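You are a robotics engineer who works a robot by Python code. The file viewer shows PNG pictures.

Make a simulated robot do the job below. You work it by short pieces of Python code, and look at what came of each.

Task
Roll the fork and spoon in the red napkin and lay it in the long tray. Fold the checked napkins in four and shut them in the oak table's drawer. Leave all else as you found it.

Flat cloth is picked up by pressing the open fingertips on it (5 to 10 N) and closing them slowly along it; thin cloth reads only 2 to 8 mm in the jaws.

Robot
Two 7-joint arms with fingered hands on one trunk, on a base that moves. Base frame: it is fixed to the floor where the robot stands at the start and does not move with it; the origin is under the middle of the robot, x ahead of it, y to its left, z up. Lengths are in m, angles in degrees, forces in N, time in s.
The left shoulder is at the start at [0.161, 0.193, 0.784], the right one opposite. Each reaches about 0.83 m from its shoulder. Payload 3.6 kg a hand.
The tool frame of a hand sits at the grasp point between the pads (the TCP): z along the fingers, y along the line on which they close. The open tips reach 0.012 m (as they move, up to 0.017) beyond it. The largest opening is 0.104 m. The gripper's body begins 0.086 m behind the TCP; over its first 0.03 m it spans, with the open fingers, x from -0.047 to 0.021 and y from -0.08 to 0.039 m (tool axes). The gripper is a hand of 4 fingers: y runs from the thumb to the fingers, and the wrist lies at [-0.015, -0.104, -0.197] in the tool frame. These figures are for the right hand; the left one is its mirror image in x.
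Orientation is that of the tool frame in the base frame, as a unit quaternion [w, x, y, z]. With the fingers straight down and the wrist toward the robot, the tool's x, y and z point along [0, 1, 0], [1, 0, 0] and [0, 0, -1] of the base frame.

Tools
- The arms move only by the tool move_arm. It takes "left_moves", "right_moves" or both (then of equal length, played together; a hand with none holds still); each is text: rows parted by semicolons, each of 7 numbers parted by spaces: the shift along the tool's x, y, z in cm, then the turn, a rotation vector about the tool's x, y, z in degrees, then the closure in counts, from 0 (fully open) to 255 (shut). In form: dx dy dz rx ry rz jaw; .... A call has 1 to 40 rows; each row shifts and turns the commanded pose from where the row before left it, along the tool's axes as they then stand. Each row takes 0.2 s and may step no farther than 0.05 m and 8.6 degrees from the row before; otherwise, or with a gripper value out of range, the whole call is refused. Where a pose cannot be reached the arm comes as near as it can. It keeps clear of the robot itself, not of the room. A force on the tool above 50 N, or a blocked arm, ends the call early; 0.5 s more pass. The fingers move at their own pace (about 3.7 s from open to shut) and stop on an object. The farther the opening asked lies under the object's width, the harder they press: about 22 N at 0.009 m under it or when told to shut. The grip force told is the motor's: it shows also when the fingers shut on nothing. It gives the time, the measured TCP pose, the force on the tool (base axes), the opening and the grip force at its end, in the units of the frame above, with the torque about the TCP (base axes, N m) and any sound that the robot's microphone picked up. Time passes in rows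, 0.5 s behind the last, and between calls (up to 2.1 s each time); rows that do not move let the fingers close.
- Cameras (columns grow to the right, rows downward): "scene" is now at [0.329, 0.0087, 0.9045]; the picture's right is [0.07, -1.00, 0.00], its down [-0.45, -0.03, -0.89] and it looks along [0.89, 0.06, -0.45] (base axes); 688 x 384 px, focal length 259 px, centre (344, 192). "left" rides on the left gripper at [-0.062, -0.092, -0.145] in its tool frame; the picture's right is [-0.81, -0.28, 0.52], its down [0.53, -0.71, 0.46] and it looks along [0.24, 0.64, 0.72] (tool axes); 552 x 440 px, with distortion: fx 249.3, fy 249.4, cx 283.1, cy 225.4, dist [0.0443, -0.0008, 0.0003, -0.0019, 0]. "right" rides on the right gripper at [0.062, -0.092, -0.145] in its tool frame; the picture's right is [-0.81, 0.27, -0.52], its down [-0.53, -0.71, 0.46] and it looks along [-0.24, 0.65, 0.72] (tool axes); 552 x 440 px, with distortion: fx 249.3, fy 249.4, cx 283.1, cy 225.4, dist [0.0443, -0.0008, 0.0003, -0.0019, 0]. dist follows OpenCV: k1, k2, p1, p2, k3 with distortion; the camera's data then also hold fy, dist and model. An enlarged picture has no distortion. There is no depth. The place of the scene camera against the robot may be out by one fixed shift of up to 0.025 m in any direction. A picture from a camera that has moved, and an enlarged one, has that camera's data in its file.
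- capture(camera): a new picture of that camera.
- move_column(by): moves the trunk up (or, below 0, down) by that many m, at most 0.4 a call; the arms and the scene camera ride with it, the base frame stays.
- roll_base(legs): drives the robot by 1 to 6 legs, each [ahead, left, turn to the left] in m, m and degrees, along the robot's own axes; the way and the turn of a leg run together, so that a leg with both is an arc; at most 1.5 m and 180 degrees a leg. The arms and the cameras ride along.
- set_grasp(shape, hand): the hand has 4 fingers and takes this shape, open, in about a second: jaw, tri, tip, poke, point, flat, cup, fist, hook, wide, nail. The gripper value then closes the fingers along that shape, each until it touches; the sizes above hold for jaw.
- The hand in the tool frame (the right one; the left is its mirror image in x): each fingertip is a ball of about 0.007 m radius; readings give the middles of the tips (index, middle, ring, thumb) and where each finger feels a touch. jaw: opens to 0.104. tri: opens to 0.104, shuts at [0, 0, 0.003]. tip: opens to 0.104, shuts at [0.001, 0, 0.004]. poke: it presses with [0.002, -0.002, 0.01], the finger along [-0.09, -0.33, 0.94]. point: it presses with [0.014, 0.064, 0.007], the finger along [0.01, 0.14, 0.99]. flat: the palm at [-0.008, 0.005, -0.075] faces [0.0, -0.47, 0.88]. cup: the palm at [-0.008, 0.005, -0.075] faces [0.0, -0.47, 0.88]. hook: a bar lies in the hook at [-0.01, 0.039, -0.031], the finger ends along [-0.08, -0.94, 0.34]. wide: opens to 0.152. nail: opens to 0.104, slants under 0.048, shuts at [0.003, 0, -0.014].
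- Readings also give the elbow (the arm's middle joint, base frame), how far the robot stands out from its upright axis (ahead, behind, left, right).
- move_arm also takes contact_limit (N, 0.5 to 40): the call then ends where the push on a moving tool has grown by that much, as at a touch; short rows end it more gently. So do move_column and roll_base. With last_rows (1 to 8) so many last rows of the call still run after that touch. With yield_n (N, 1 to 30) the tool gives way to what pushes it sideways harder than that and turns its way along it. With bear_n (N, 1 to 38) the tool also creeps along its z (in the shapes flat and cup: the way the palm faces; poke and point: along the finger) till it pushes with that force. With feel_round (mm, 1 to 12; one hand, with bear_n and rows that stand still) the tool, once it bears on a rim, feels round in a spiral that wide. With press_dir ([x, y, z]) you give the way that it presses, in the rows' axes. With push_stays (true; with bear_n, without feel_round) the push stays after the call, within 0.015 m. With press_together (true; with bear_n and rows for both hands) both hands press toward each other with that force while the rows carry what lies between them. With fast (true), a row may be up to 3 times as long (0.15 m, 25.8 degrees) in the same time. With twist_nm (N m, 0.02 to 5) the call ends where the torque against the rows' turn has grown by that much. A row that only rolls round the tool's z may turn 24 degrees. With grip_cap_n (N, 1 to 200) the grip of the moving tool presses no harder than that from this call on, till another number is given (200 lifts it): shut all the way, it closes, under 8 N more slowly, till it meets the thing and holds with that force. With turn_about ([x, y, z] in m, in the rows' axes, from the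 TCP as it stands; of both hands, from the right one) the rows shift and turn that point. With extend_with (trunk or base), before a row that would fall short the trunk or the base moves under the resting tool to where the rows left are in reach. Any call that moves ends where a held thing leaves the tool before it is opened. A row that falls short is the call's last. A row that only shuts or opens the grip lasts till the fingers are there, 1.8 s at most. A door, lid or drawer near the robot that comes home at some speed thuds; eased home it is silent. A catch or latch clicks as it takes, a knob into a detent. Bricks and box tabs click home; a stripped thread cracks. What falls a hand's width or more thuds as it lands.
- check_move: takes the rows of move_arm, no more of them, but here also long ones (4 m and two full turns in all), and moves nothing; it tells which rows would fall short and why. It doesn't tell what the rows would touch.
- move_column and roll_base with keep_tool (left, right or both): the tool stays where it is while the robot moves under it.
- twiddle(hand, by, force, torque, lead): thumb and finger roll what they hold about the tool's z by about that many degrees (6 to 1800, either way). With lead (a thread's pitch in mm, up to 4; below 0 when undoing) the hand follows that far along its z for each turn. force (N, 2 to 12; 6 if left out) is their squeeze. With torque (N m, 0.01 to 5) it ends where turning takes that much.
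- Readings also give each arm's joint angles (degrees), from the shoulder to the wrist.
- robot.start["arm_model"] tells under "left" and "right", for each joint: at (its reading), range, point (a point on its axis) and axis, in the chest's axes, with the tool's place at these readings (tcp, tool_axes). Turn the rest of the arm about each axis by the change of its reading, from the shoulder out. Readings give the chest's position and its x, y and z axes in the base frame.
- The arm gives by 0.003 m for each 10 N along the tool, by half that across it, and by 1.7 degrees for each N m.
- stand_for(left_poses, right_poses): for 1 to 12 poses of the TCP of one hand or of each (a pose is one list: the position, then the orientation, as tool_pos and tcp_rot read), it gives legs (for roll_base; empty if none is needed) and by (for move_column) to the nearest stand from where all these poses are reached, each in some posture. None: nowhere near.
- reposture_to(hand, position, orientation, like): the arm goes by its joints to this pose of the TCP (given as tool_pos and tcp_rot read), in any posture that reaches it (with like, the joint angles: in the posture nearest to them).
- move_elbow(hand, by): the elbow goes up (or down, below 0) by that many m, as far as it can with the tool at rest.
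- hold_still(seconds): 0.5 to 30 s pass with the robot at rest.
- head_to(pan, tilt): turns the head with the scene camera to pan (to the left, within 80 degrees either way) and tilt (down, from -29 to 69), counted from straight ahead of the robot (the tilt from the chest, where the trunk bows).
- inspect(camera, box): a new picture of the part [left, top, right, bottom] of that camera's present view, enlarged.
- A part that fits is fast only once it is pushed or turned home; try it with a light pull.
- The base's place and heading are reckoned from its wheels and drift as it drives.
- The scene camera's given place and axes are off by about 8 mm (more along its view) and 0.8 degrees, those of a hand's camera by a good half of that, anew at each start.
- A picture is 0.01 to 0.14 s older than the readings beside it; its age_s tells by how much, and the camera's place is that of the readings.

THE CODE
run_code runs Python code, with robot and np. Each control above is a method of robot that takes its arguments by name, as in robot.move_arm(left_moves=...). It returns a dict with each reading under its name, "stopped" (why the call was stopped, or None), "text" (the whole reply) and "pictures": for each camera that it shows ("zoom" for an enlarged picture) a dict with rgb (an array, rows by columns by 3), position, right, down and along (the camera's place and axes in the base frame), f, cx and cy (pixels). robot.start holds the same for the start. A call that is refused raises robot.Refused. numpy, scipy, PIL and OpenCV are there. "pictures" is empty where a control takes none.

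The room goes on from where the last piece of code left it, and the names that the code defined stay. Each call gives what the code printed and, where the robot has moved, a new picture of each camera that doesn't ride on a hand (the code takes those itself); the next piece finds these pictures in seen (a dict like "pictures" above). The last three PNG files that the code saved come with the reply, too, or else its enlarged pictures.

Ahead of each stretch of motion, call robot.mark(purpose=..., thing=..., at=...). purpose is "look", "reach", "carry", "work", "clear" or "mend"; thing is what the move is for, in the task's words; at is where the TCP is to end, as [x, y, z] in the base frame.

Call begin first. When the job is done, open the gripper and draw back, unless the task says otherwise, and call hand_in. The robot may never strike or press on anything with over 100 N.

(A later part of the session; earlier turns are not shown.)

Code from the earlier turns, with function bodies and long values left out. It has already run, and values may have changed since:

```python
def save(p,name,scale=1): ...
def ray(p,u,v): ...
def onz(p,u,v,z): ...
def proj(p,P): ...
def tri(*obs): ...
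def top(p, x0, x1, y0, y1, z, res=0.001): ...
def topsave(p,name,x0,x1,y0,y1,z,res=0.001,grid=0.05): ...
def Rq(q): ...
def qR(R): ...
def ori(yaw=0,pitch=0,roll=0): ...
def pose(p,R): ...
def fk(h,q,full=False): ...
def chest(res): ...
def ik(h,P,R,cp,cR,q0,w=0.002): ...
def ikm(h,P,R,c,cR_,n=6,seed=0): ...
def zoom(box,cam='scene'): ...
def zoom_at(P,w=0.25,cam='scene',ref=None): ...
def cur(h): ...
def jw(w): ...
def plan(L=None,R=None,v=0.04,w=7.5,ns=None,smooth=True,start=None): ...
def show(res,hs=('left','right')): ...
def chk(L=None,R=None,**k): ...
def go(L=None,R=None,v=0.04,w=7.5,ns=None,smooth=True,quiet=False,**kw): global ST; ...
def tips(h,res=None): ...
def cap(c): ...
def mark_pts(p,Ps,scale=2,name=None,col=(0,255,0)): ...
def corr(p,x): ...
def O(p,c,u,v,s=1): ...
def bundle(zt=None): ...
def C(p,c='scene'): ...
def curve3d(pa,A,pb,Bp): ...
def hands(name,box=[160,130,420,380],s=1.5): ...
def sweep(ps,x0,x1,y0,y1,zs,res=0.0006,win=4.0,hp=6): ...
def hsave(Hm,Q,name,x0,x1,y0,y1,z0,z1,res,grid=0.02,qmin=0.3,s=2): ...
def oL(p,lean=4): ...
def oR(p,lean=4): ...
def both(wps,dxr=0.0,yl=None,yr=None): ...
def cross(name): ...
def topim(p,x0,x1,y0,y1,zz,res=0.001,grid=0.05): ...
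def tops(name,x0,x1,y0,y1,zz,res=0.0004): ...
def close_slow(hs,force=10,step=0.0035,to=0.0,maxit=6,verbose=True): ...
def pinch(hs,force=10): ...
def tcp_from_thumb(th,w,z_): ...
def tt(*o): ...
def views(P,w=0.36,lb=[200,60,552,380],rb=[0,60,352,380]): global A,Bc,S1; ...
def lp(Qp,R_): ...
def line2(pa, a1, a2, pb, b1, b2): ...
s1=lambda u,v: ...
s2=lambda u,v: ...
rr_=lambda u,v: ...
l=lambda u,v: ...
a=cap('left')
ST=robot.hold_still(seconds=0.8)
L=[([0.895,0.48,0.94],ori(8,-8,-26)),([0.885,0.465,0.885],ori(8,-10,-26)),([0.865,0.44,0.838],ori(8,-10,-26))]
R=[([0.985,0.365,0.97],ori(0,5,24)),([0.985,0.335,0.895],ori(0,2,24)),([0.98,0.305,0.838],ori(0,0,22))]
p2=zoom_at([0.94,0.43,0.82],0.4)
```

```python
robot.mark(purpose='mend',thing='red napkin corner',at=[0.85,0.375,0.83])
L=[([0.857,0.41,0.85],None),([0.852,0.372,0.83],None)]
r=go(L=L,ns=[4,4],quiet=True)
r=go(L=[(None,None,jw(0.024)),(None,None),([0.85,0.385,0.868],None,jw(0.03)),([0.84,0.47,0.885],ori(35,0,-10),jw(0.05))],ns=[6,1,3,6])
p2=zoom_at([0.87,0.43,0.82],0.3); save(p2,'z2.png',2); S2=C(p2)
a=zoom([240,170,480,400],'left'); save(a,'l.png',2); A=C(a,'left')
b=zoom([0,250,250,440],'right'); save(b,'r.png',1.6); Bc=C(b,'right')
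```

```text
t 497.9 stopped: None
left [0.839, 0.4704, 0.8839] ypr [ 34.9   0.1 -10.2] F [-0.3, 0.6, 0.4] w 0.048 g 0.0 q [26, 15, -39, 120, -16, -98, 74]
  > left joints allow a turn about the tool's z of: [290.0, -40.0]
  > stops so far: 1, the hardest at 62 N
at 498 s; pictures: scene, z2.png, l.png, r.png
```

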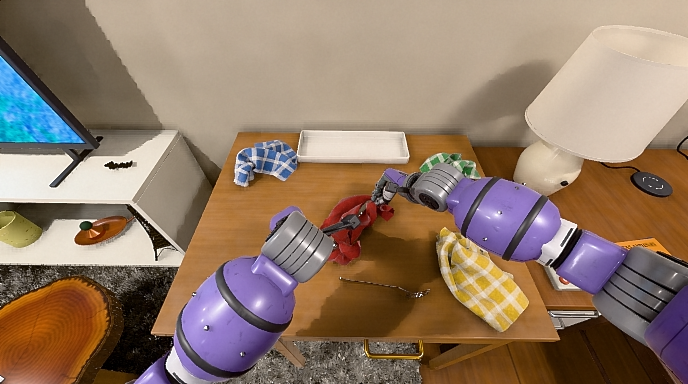

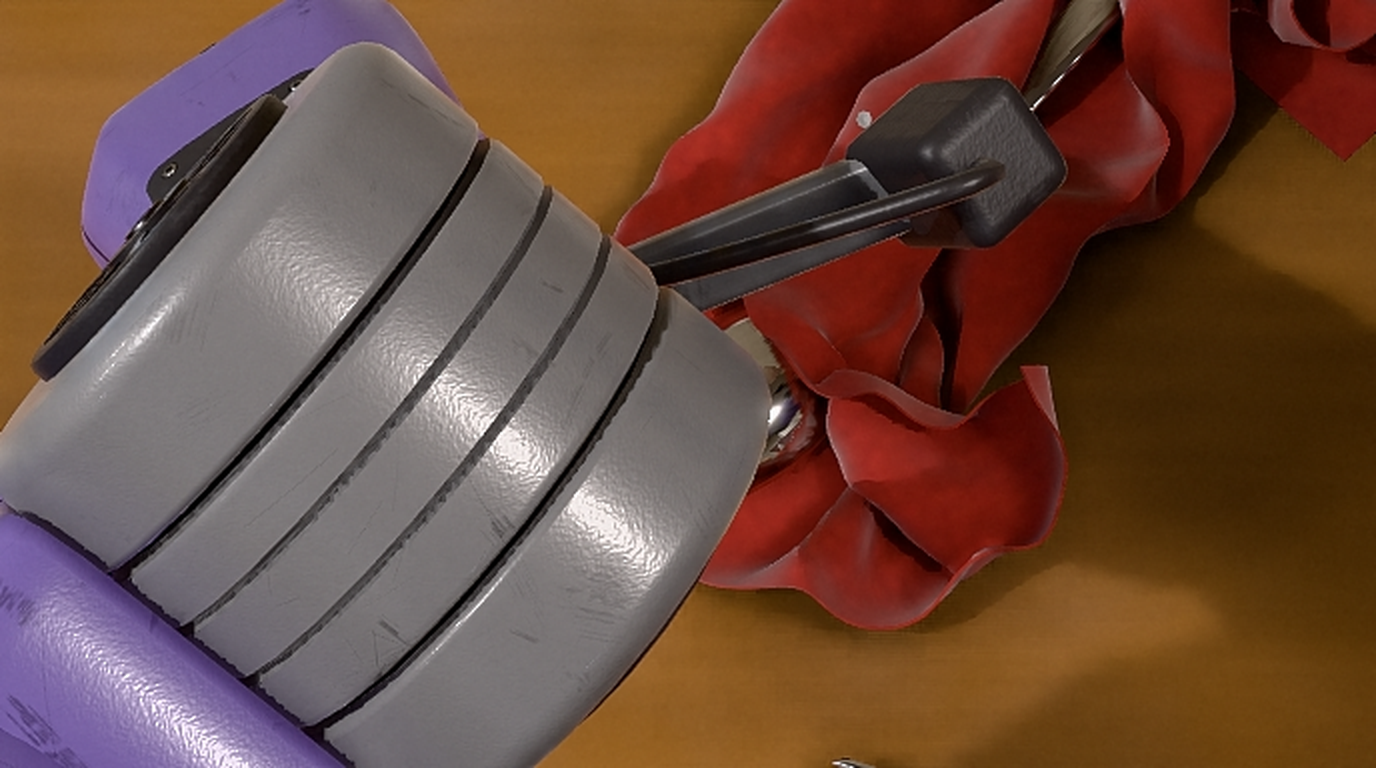

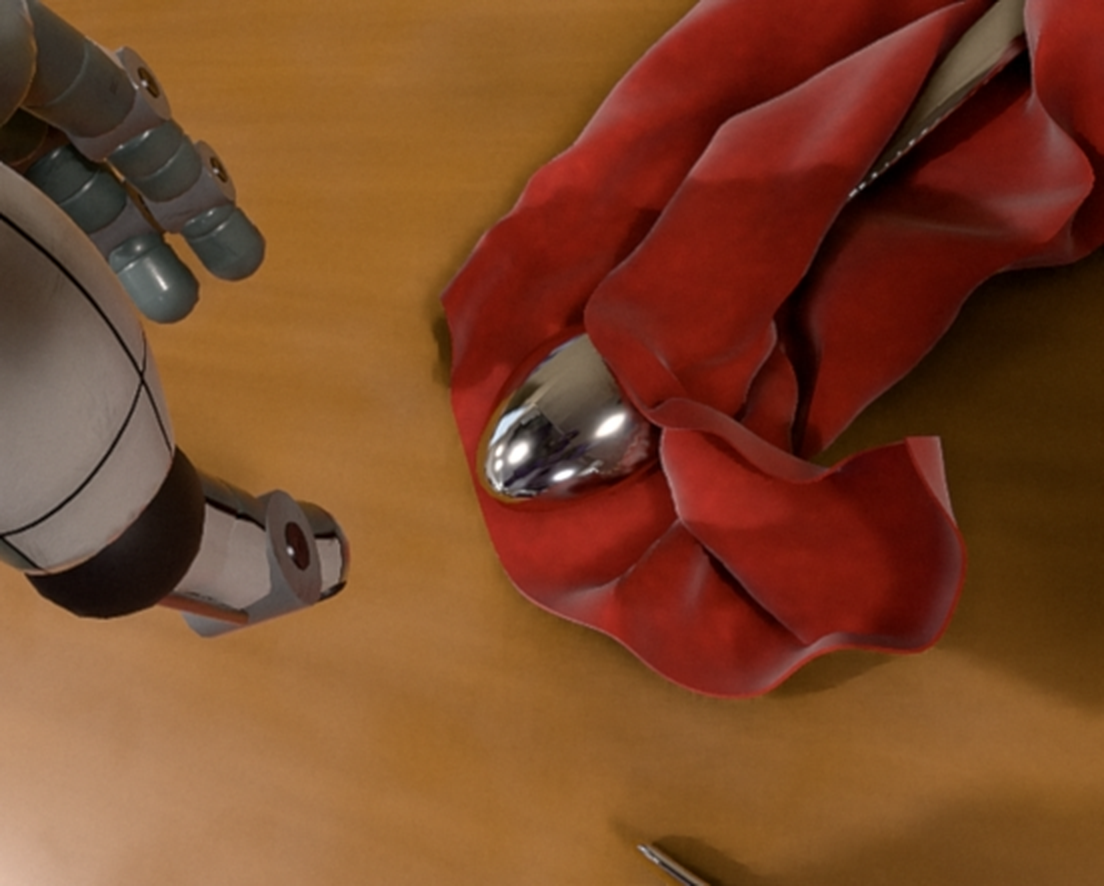

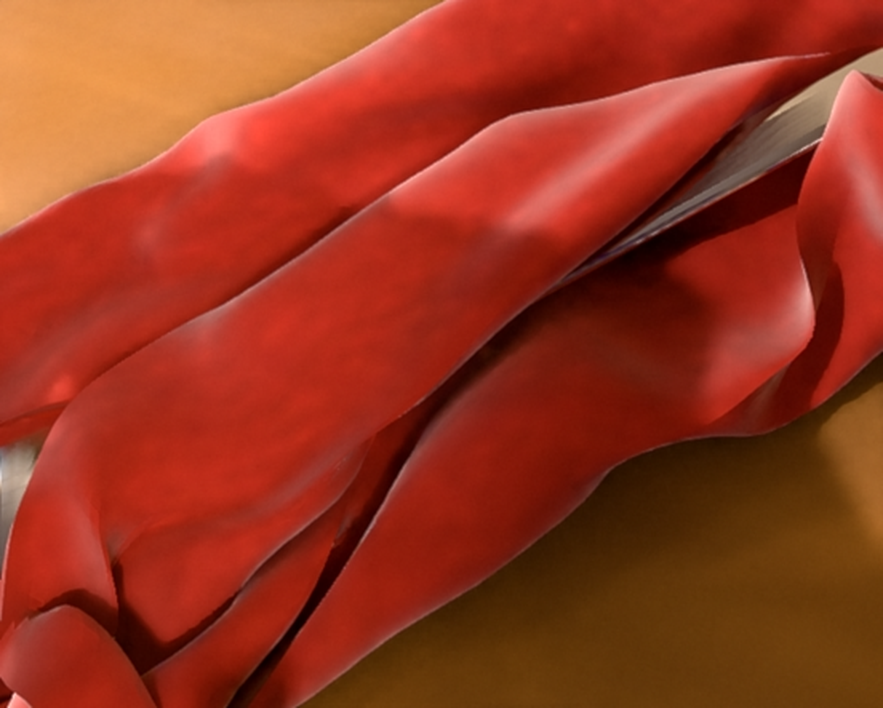

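```python
A=cap('left'); S2=cap('scene'); Bc=cap('right')
save(A,'l.png',2); save(Bc,'r.png',1.6); save(S2,'s.png',2)
```

```text
at 498 s; pictures: l.png, r.png, s.png
```

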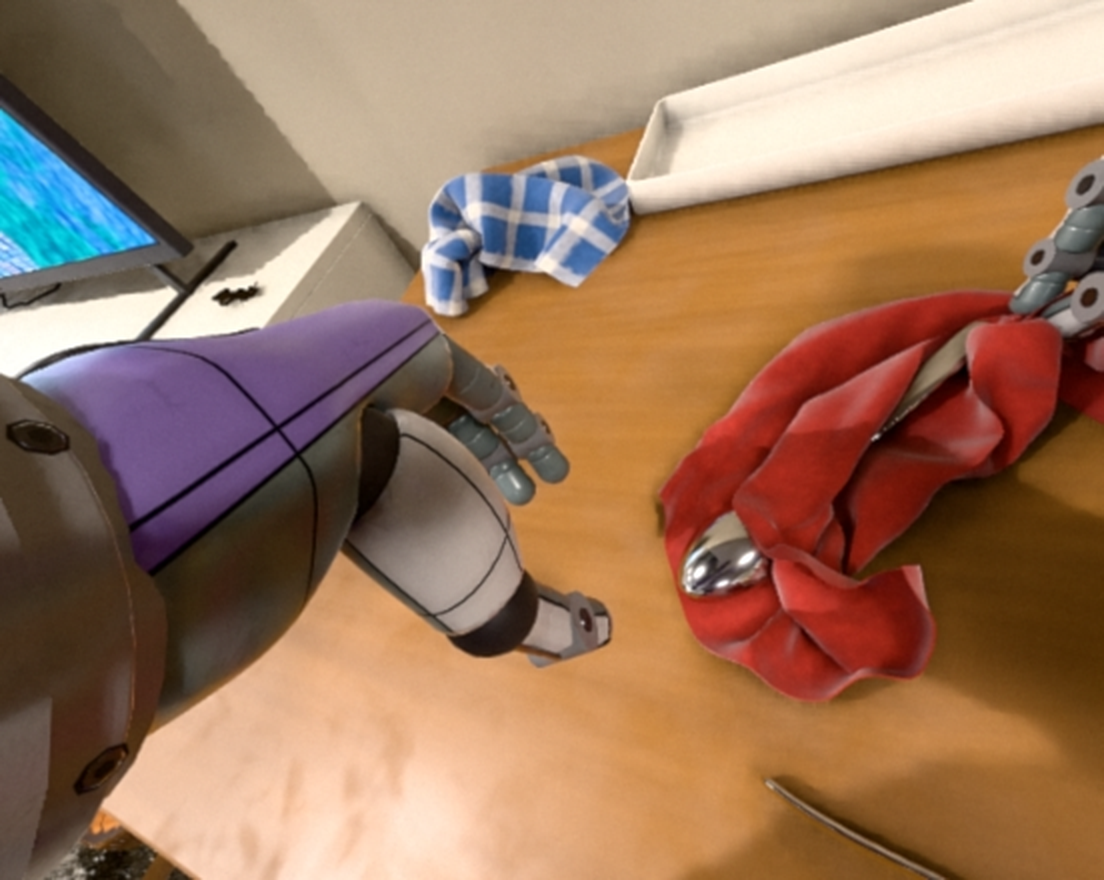

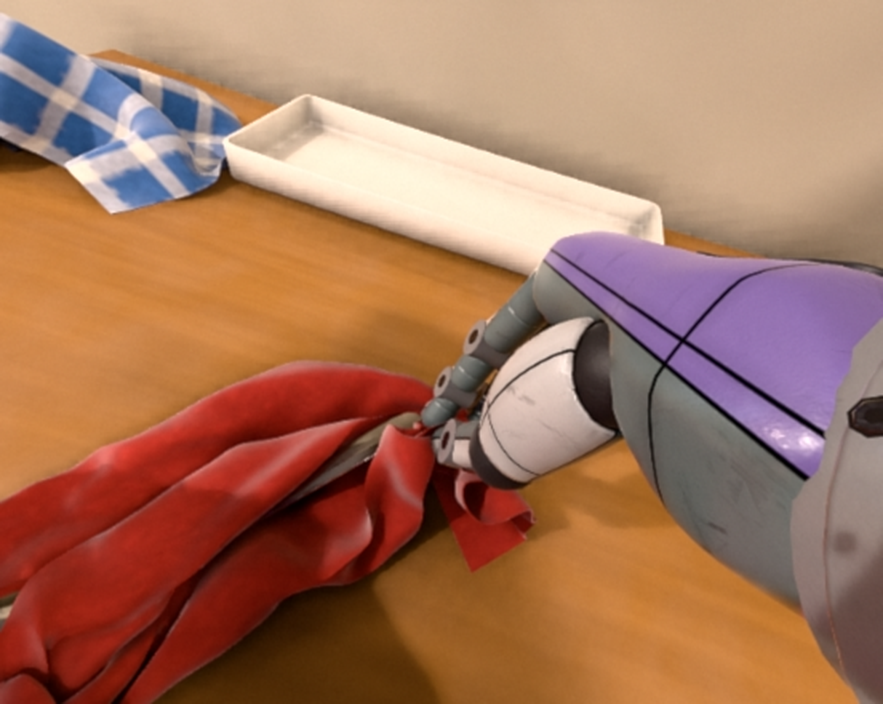

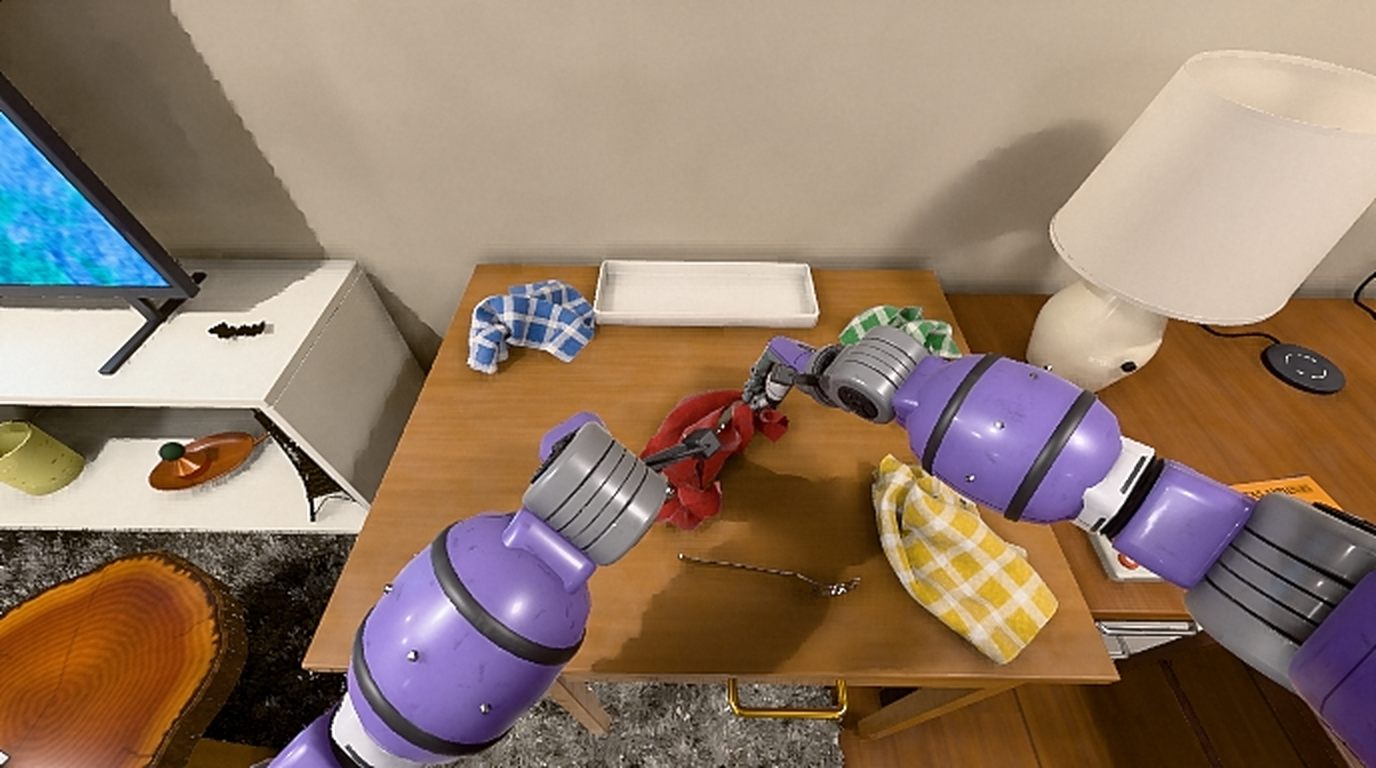

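```python
show(ST)
za=zoom([310,220,430,330],'left'); save(za,'za.png',1.6); ZA=C(za,'left'); print(za['rgb'].shape)
zb=zoom([0,220,290,440],'right'); save(zb,'zb.png',1.8); ZB=C(zb,'right'); print(zb['rgb'].shape)
zs=zoom([305,180,405,275],'scene'); save(zs,'zs.png',1.8); ZS=C(zs); print(zs['rgb'].shape)
```

```text
t 497.9 stopped: None
left [0.839, 0.4704, 0.8839] ypr [ 34.9   0.1 -10.2] F [-0.3, 0.6, 0.4] w 0.048 g 0.0 q [26, 15, -39, 120, -16, -98, 74]
right [0.9802, 0.3056, 0.8384] ypr [ 0.1  0.1 21.9] F [-0.2, -0.7, -0.3] w 0.0 g 13.8 q [59, 34, -66, 83, 36, -41, 60]
  > left joints allow a turn about the tool's z of: [290.0, -40.0]
  > stops so far: 1, the hardest at 62 N
(443, 552, 3)
(443, 552, 3)
(384, 688, 3)
at 498 s; pictures: za.png, zb.png, zs.png
```

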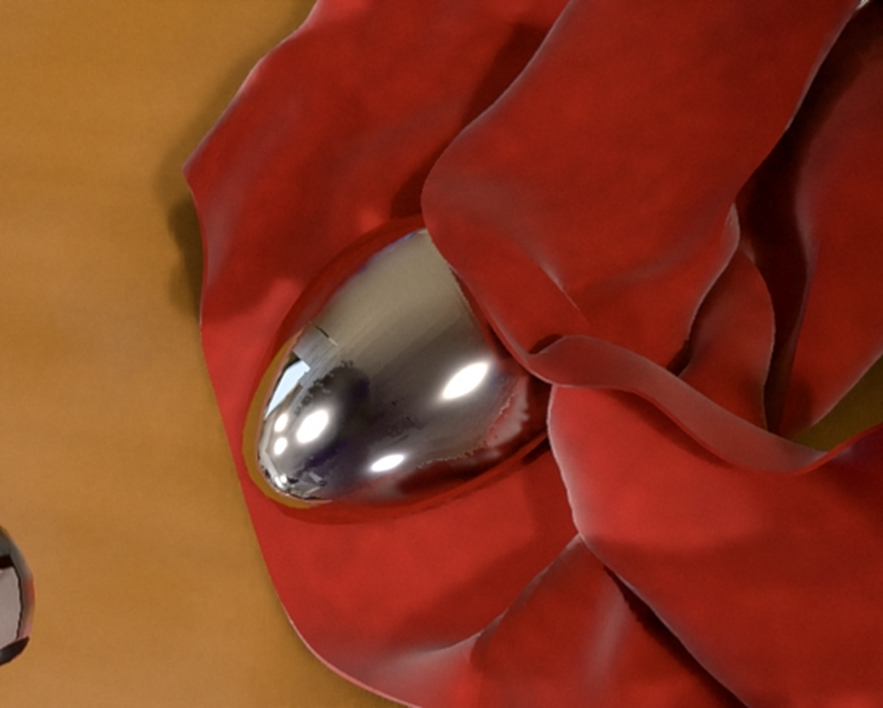

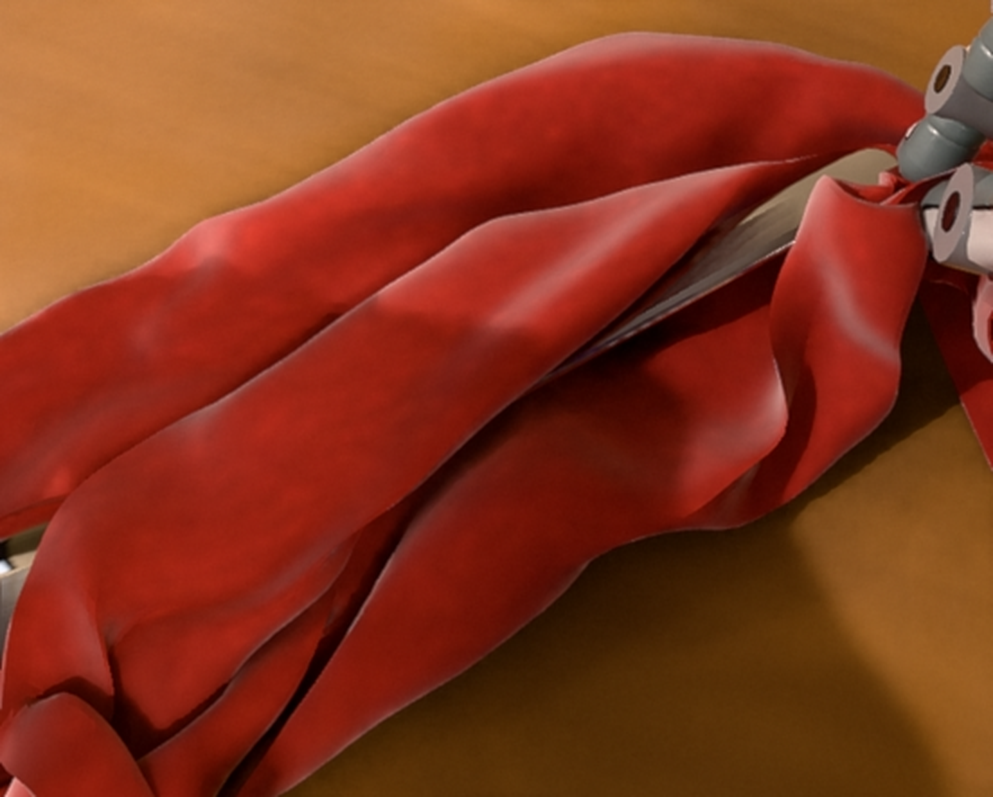

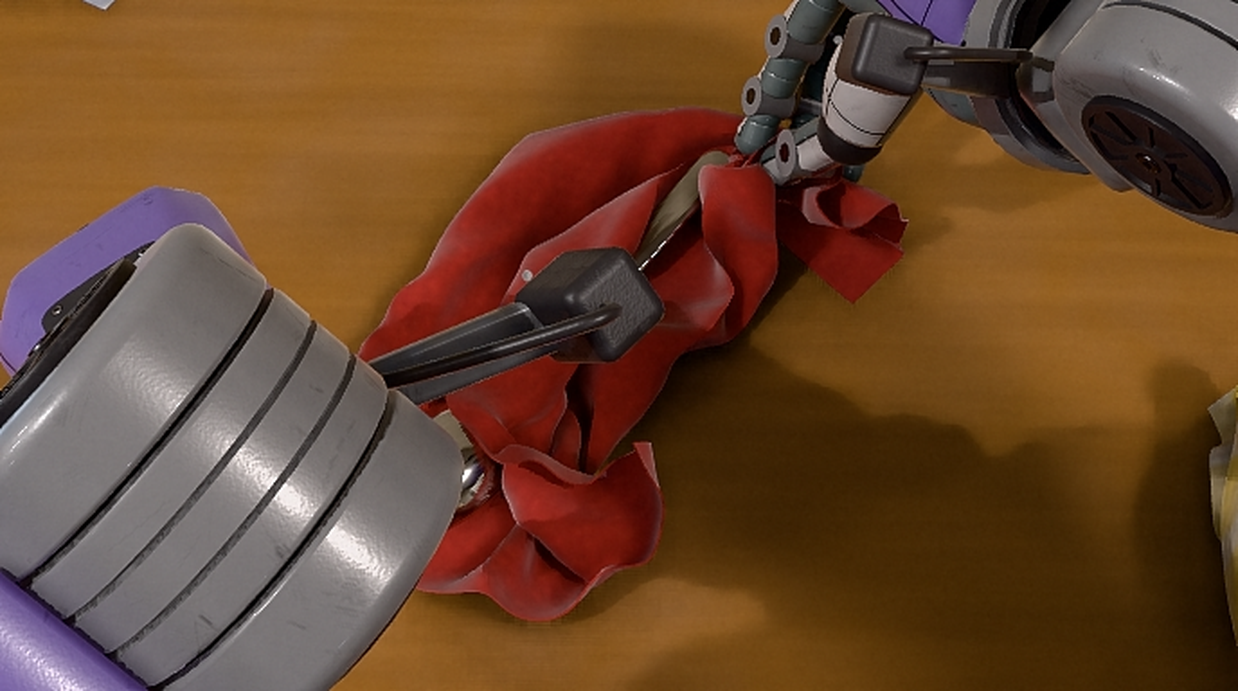

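```python
LA=C(A,'left')
E=tt((LA,975/2,324/2),(ZB,885/1.8,153/1.8),(ZS,722/1.8,154/1.8)); print('handle end',E)
E=np.array(E[0])
for z in [0.801,0.804,0.808,0.812,0.816]:
    T=onz(ZA,268/1.6,492/1.6,z); print(z,T.round(4),np.linalg.norm(T-E).round(4), 'far',onz(ZA,400/1.6,222/1.6,z).round(4),'near',onz(ZA,545/1.6,440/1.6,z).round(4))
print('flap cross',tt((ZA,530/1.6,355/1.6),(ZS,492/1.8,460/1.8),(ZB,2/1.8,742/1.8)))
print('flap far',tt((ZA,424/1.6,200/1.6),(ZS,447/1.8,398/1.8)))
print('crease',tt((ZA,581/1.6,538/1.6),(ZS,517/1.8,524/1.8)))
topsave(ZA,'t.png',0.81,0.91,0.39,0.49,0.806,0.00012,0.01)
```

```text
handle end ([1.0012, 0.3247, 0.8102], [0.0013, 0.0003, 0.0014])
0.801 [0.8505 0.4408 0.801 ] 0.1905 far [0.8958 0.428  0.801 ] near [0.8642 0.4046 0.801 ]
0.804 [0.8496 0.4401 0.804 ] 0.1907 far [0.8943 0.4275 0.804 ] near [0.8632 0.4043 0.804 ]
0.808 [0.8484 0.4392 0.808 ] 0.1909 far [0.8923 0.4267 0.808 ] near [0.8617 0.404  0.808 ]
0.812 [0.8472 0.4382 0.812 ] 0.1913 far [0.8903 0.426  0.812 ] near [0.8603 0.4036 0.812 ]
0.816 [0.846  0.4372 0.816 ] 0.1918 far [0.8884 0.4252 0.816 ] near [0.8588 0.4033 0.816 ]
flap cross ([0.8684, 0.4061, 0.8172], [0.0013, 0.0015, 0.002])
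flap far ([0.8947, 0.4233, 0.8118], [0.0003, 0.0003])
crease ([0.8482, 0.3988, 0.812], [0.0004, 0.0004])
at 498 s; pictures: t.png
```

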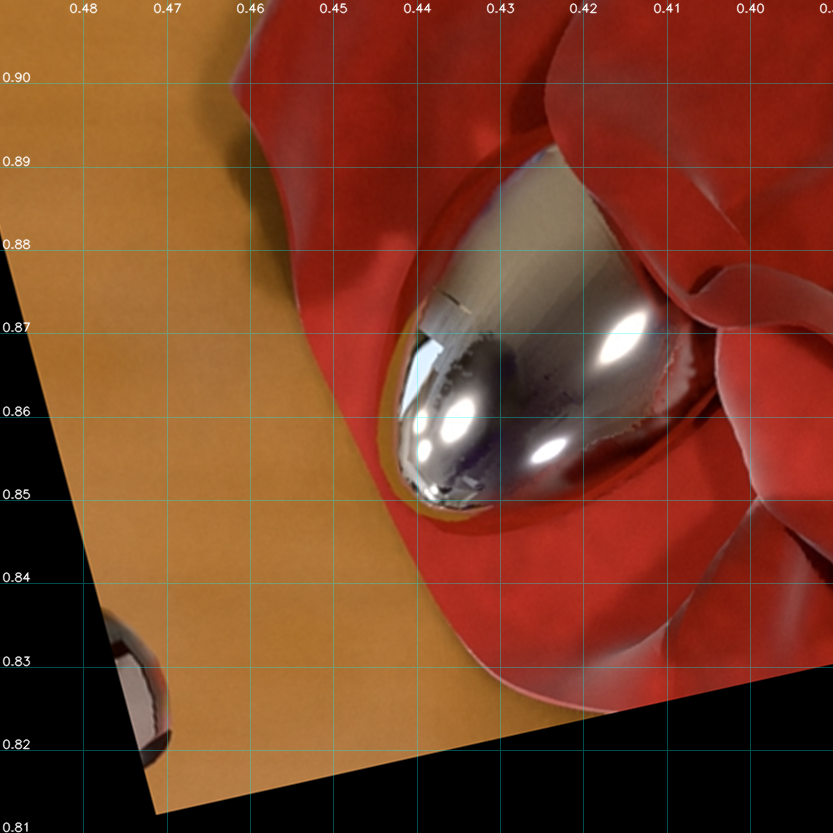

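```python
G=np.array([0.8665,0.4268,0.8175])
Lw=[([0.8665,0.4268,0.845],ori(51,-0.5,0),jw(0.041))]
Rw=[(None,ori(35,0,22),None)]
chk(L=Lw+[(G,None,None)],R=Rw+[(None,None)])
```

```text
6 rows; every row is in reach
left fingertips at the last pose, as now bent (base frame): [[0.892, 0.448, 0.813], [0.878, 0.458, 0.813], [0.866, 0.47, 0.817], [0.846, 0.401, 0.814]]
right fingertips at the last pose, as now bent (base frame): [[0.982, 0.316, 0.837], [0.991, 0.302, 0.831], [0.995, 0.285, 0.828], [0.977, 0.303, 0.836]]
at 498 s; pictures: scene
```

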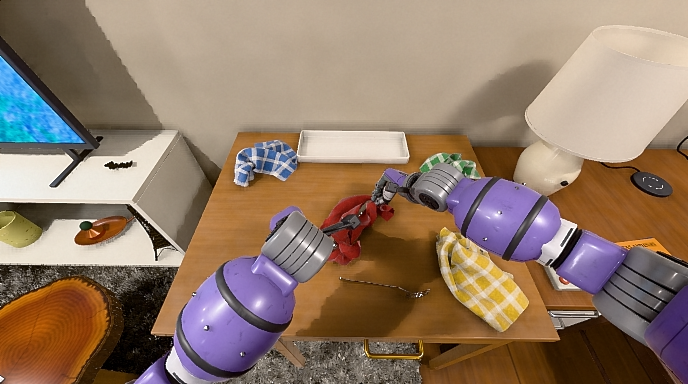

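```python
print(ST['left_fingertips'])
robot.mark(purpose='mend',thing='spoon',at=[0.8665,0.4268,0.815])
go(L=[([0.8665,0.4268,0.838],ori(51,-0.5,0),jw(0.041))],R=Rw,ns=[7])
print(tips('left').round(4))
za=zoom([200,200,400,360],'left'); ZA=C(za,'left')
pts=tips('left').copy(); pts[:,2]=0.809
mark_pts(ZA,np.vstack([pts,[[0.8665,0.4268,0.812]]]),1.8,'za.png')
topsave(ZA,'t.png',0.81,0.91,0.38,0.48,0.806,0.00012,0.01)
```

```text
[[-0.006, 0.0316, 0.004], [0.011, 0.0322, 0.0037], [0.0287, 0.0332, 0.0001], [-0.0006, -0.0326, 0.0031]]
t 500.0 stopped: None
left [0.8667, 0.4268, 0.8376] ypr [51.1 -0.5  0.3] F [-0.1, 0.8, 0.2] w 0.0416 g 0.1 q [36, -1, -44, 91, -24, -107, 86]
right [0.9803, 0.3055, 0.8389] ypr [34.6 -0.  22.1] F [-0.3, -0.8, -0.5] w 0.0 g 13.9 q [69, 30, -69, 61, 94, -42, -16]
  > left joints allow a turn about the tool's z of: [270.0, -40.0]
  > right joints allow a turn about the tool's z of: [120.0, -30.0]
  > stops so far: 1, the hardest at 62 N
[[0.8893 0.4453 0.8335]
 [0.8758 0.4553 0.8327]
 [0.8622 0.4658 0.8381]
 [0.8487 0.4043 0.8348]]
at 500 s; pictures: scene, za.png, t.png
```

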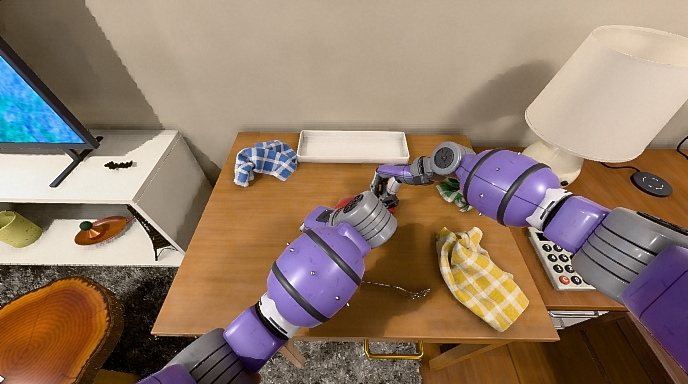

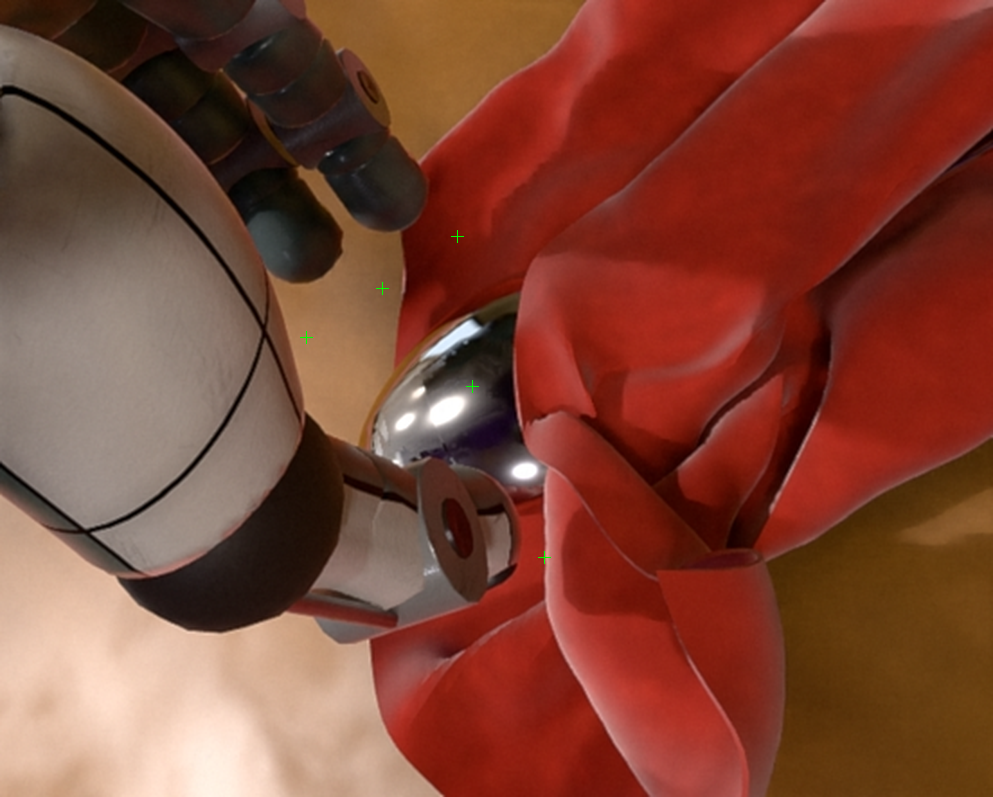

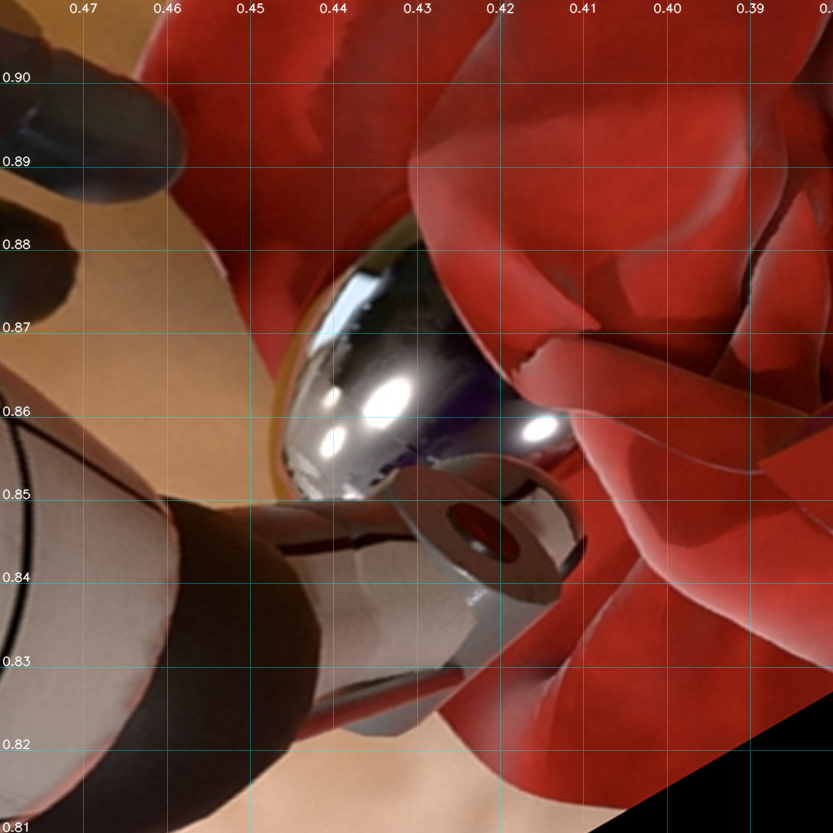

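```python
go(L=[([0.8645,0.4275,0.8160],None,None)],ns=[5],contact_limit=3)
go(L=[(None,None,jw(0.020)),(None,None)],ns=[5,3],grip_cap_n=12,smooth=False)
print(ST['left_fingertips']); print(tips('left').round(4))
print([l for l in ST['text'].split('\n') if 'touch' in l or 'feel' in l])
za=zoom([200,200,400,360],'left'); ZA=C(za,'left'); save(za,'za.png',1.8)
Bc=cap('right'); save(Bc,'r.png',1.6)
```

```text
t 501.5 stopped: None
left [0.8649, 0.4271, 0.8161] ypr [51.  -0.5  0.3] F [-0.2, 0.4, 0.4] w 0.0416 g 0.0 q [35, -1, -44, 88, -25, -103, 88]
  > left joints allow a turn about the tool's z of: [260.0, -40.0]
  > stops so far: 1, the hardest at 62 N
t 503.7 stopped: None
left [0.865, 0.4269, 0.8172] ypr [51.  -0.4  0.2] F [-0.6, 0.6, 3.4] w 0.0269 g 4.8 q [35, -1, -44, 88, -25, -103, 87]
  > left_mean force: [-0.26, 0.52, 1.46]
  > left_touch: [[-0.006, 0.017, 0.0079], -, -, [-0.0004, -0.0132, 0.0069]]
  > right_mean force: [-0.12, -0.75, -0.37]
  > left joints allow a turn about the tool's z of: [260.0, -40.0]
  > stops so far: 1, the hardest at 62 N
[[-0.0064, 0.0195, 0.0033], [0.011, 0.0205, 0.0034], [0.0285, 0.0175, -0.0008], [0.0001, -0.0174, 0.0017]]
[[0.8822 0.438  0.8137]
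 [0.8693 0.4497 0.8137]
 [0.8539 0.4584 0.818 ]
 [0.854  0.4134 0.8156]]
['left_touch: [[-0.006, 0.017, 0.0079], -, -, [-0.0004, -0.0132, 0.0069]]']
at 504 s; pictures: scene, za.png, r.png
```

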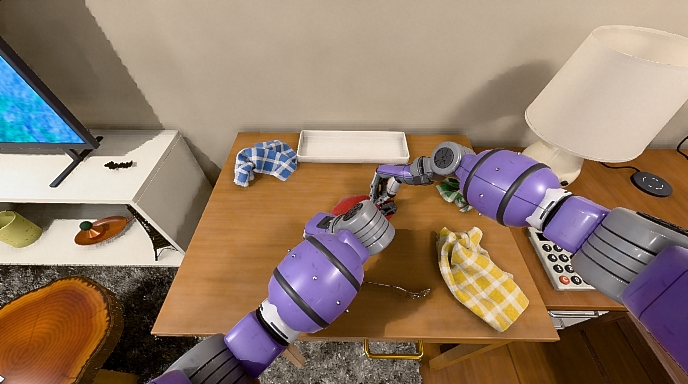

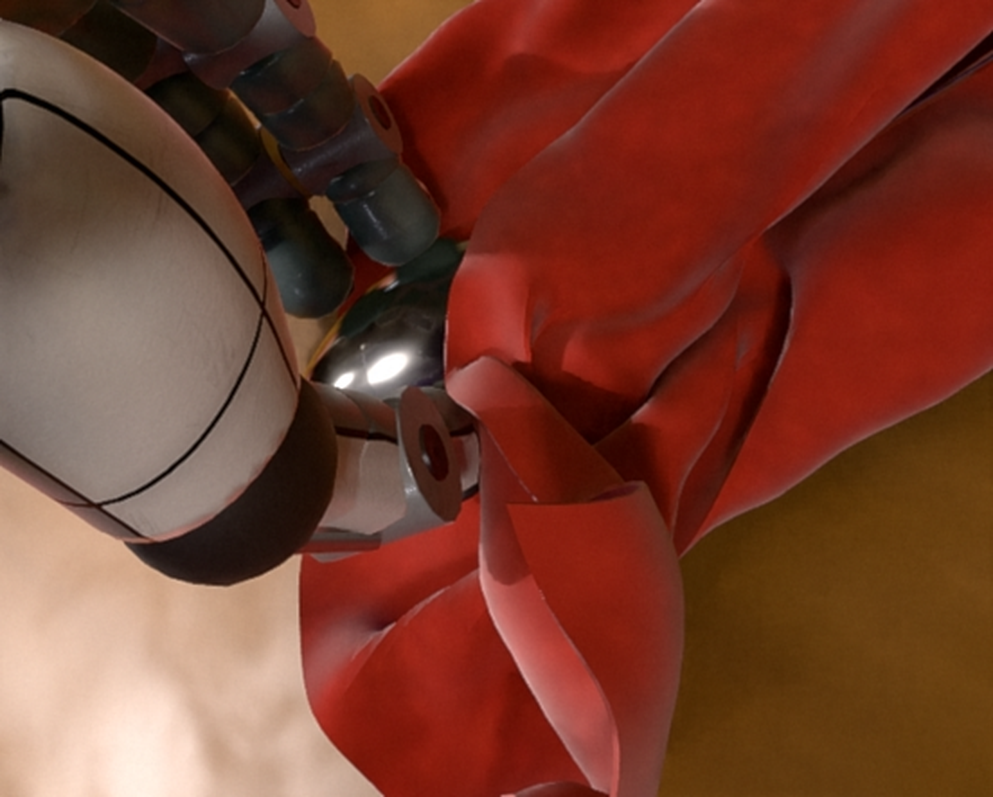

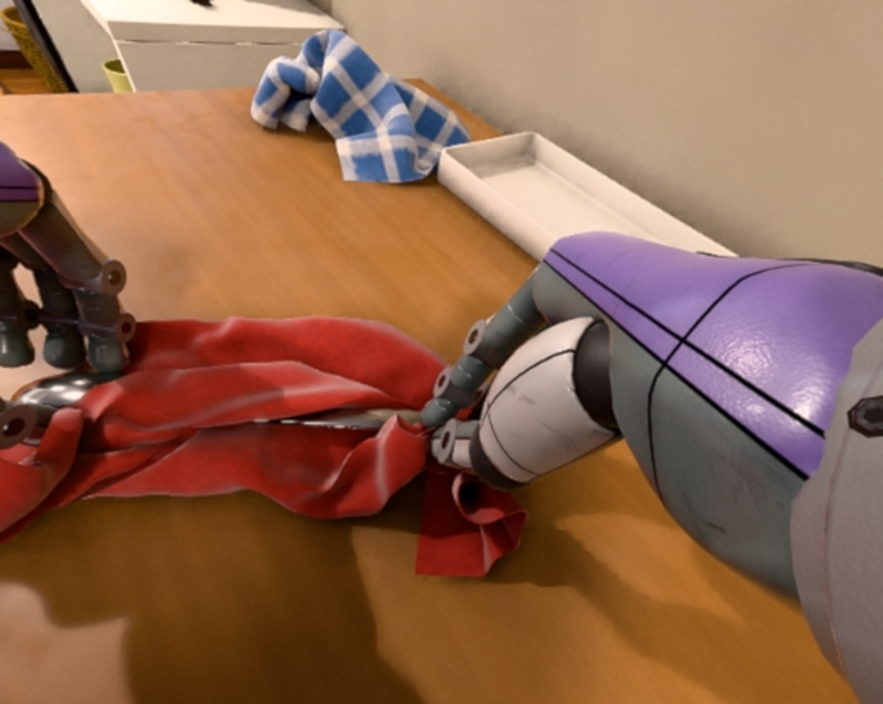

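```python
go(L=[(None,None,jw(0.041))],ns=[2],quiet=True)
go(L=[([0.8660,0.4265,0.8118],None,None)],ns=[3],contact_limit=3)
go(L=[(None,None,jw(0.020)),(None,None)],ns=[5,3],grip_cap_n=12,smooth=False)
print(ST['left_fingertips']); print(tips('left').round(4))
za=zoom([200,200,400,360],'left'); ZA=C(za,'left'); save(za,'za.png',1.8)
zb=zoom([0,170,140,300],'right'); save(zb,'zb.png',1.6)
```

```text
t 506.8 stopped: stopped in row 3 (left hand): the force on the tool changed by as much as was asked; the commanded pose now lies on the row's line, as far along as the tool got
left [0.866, 0.4271, 0.8126] ypr [51.  -0.5  0.3] F [-0.1, 0.7, 0.8] w 0.0416 g 0.1 q [35, -1, -44, 87, -25, -103, 88]
  > left joints allow a turn about the tool's z of: [260.0, -50.0]
  > stops so far: 1, the hardest at 62 N
  > stopped in row 3 (left hand): the force on the tool changed by as much as was asked; the commanded pose now lies on the row's line, as far along as the tool got
t 508.8 stopped: None
left [0.8664, 0.4271, 0.8139] ypr [51.  -0.4  0.2] F [0.2, 0.4, 3.6] w 0.0323 g 5.1 q [35, -1, -44, 87, -25, -103, 88]
  > left_mean force: [-0.03, 0.59, 2.96]
  > left_touch: [[-0.0057, 0.0195, 0.0067], -, -, [-0.0011, -0.016, 0.0059]]
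  > right_mean force: [-0.1, -0.77, -0.32]
  > left joints allow a turn about the tool's z of: [260.0, -50.0]
  > stops so far: 1, the hardest at 62 N
[[-0.0058, 0.0231, 0.0043], [0.0106, 0.0212, 0.003], [0.0281, 0.0192, 0.0002], [0.0001, -0.0198, 0.0018]]
[[0.8854 0.4414 0.8094]
 [0.8715 0.4502 0.8108]
 [0.8566 0.4597 0.8137]
 [0.8538 0.4118 0.8123]]
at 509 s; pictures: scene, za.png, zb.png
```

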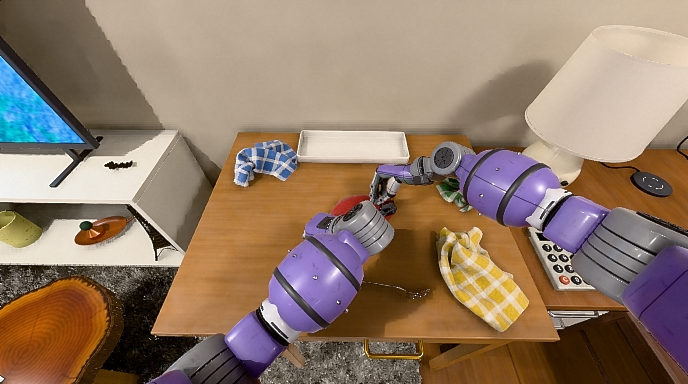

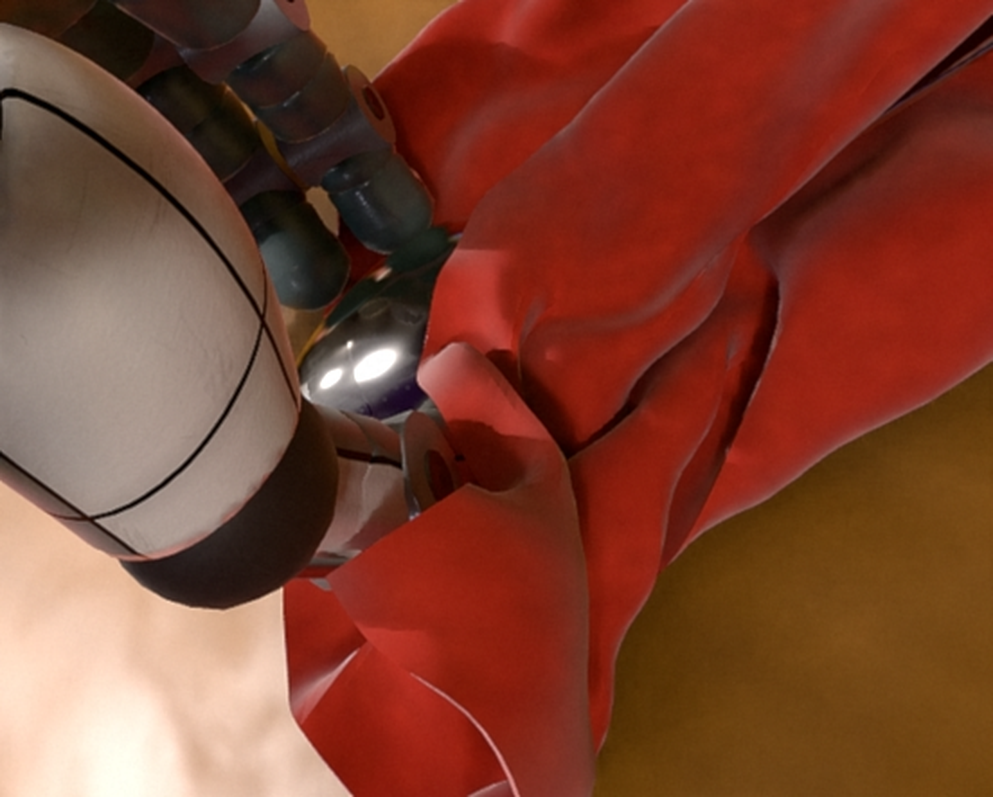

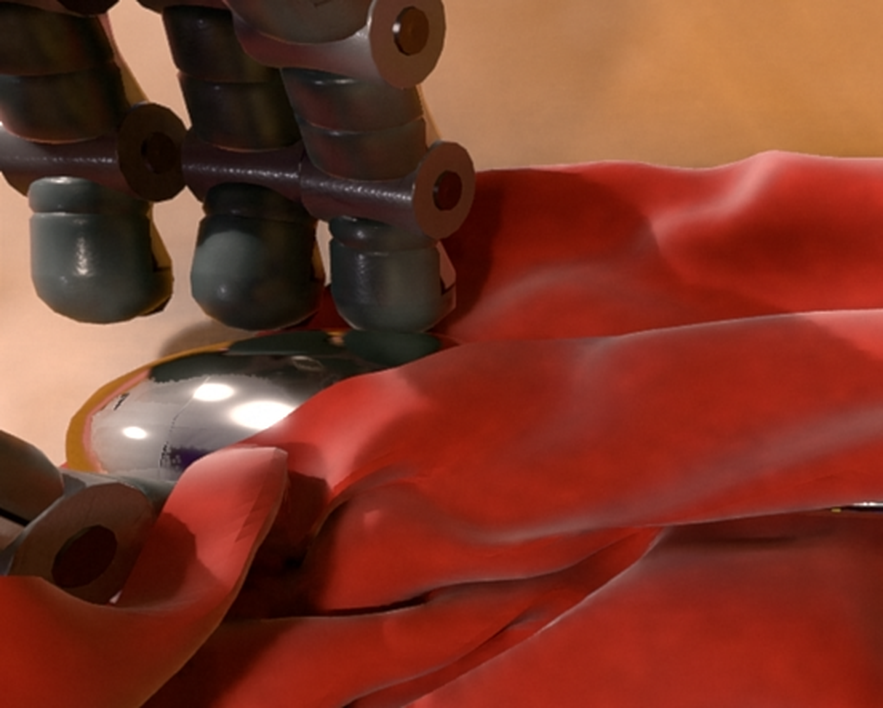

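```python
ax=np.array([-0.794,0.607,0])
p0=cur('left')[0].copy(); p0[2]=0.8125
robot.mark(purpose='mend',thing='spoon',at=list(p0+ax*0.04))
go(L=[(p0+ax*0.04,None,None)],ns=[8],contact_limit=8)
print(ST['left_fingertips'],ST['right_force'],ST['right_finger_force'])
za=zoom([200,170,460,380],'left'); ZA=C(za,'left'); save(za,'za.png',1.8)
Bc=cap('right'); save(Bc,'r.png',1.6)
```

```text
t 510.9 stopped: None
left [0.8346, 0.4515, 0.8121] ypr [51.  -0.4  0.2] F [0.2, 0.7, 2.7] w 0.0239 g 5.0 q [30, 4, -44, 96, -26, -105, 87]
  > left_touch: [[-0.0084, 0.0136, 0.0062], -, -, [-0.0041, -0.01, 0.0066]]
  > left joints allow a turn about the tool's z of: [280.0, -50.0]
  > stops so far: 1, the hardest at 62 N
[[-0.006, 0.0181, 0.0038], [0.0107, 0.019, 0.0038], [0.0277, 0.0165, 0.0], [-0.0007, -0.0149, 0.0013]] [-0.2, -0.6, -0.4] 14.1
at 512 s; pictures: scene, za.png, r.png
```

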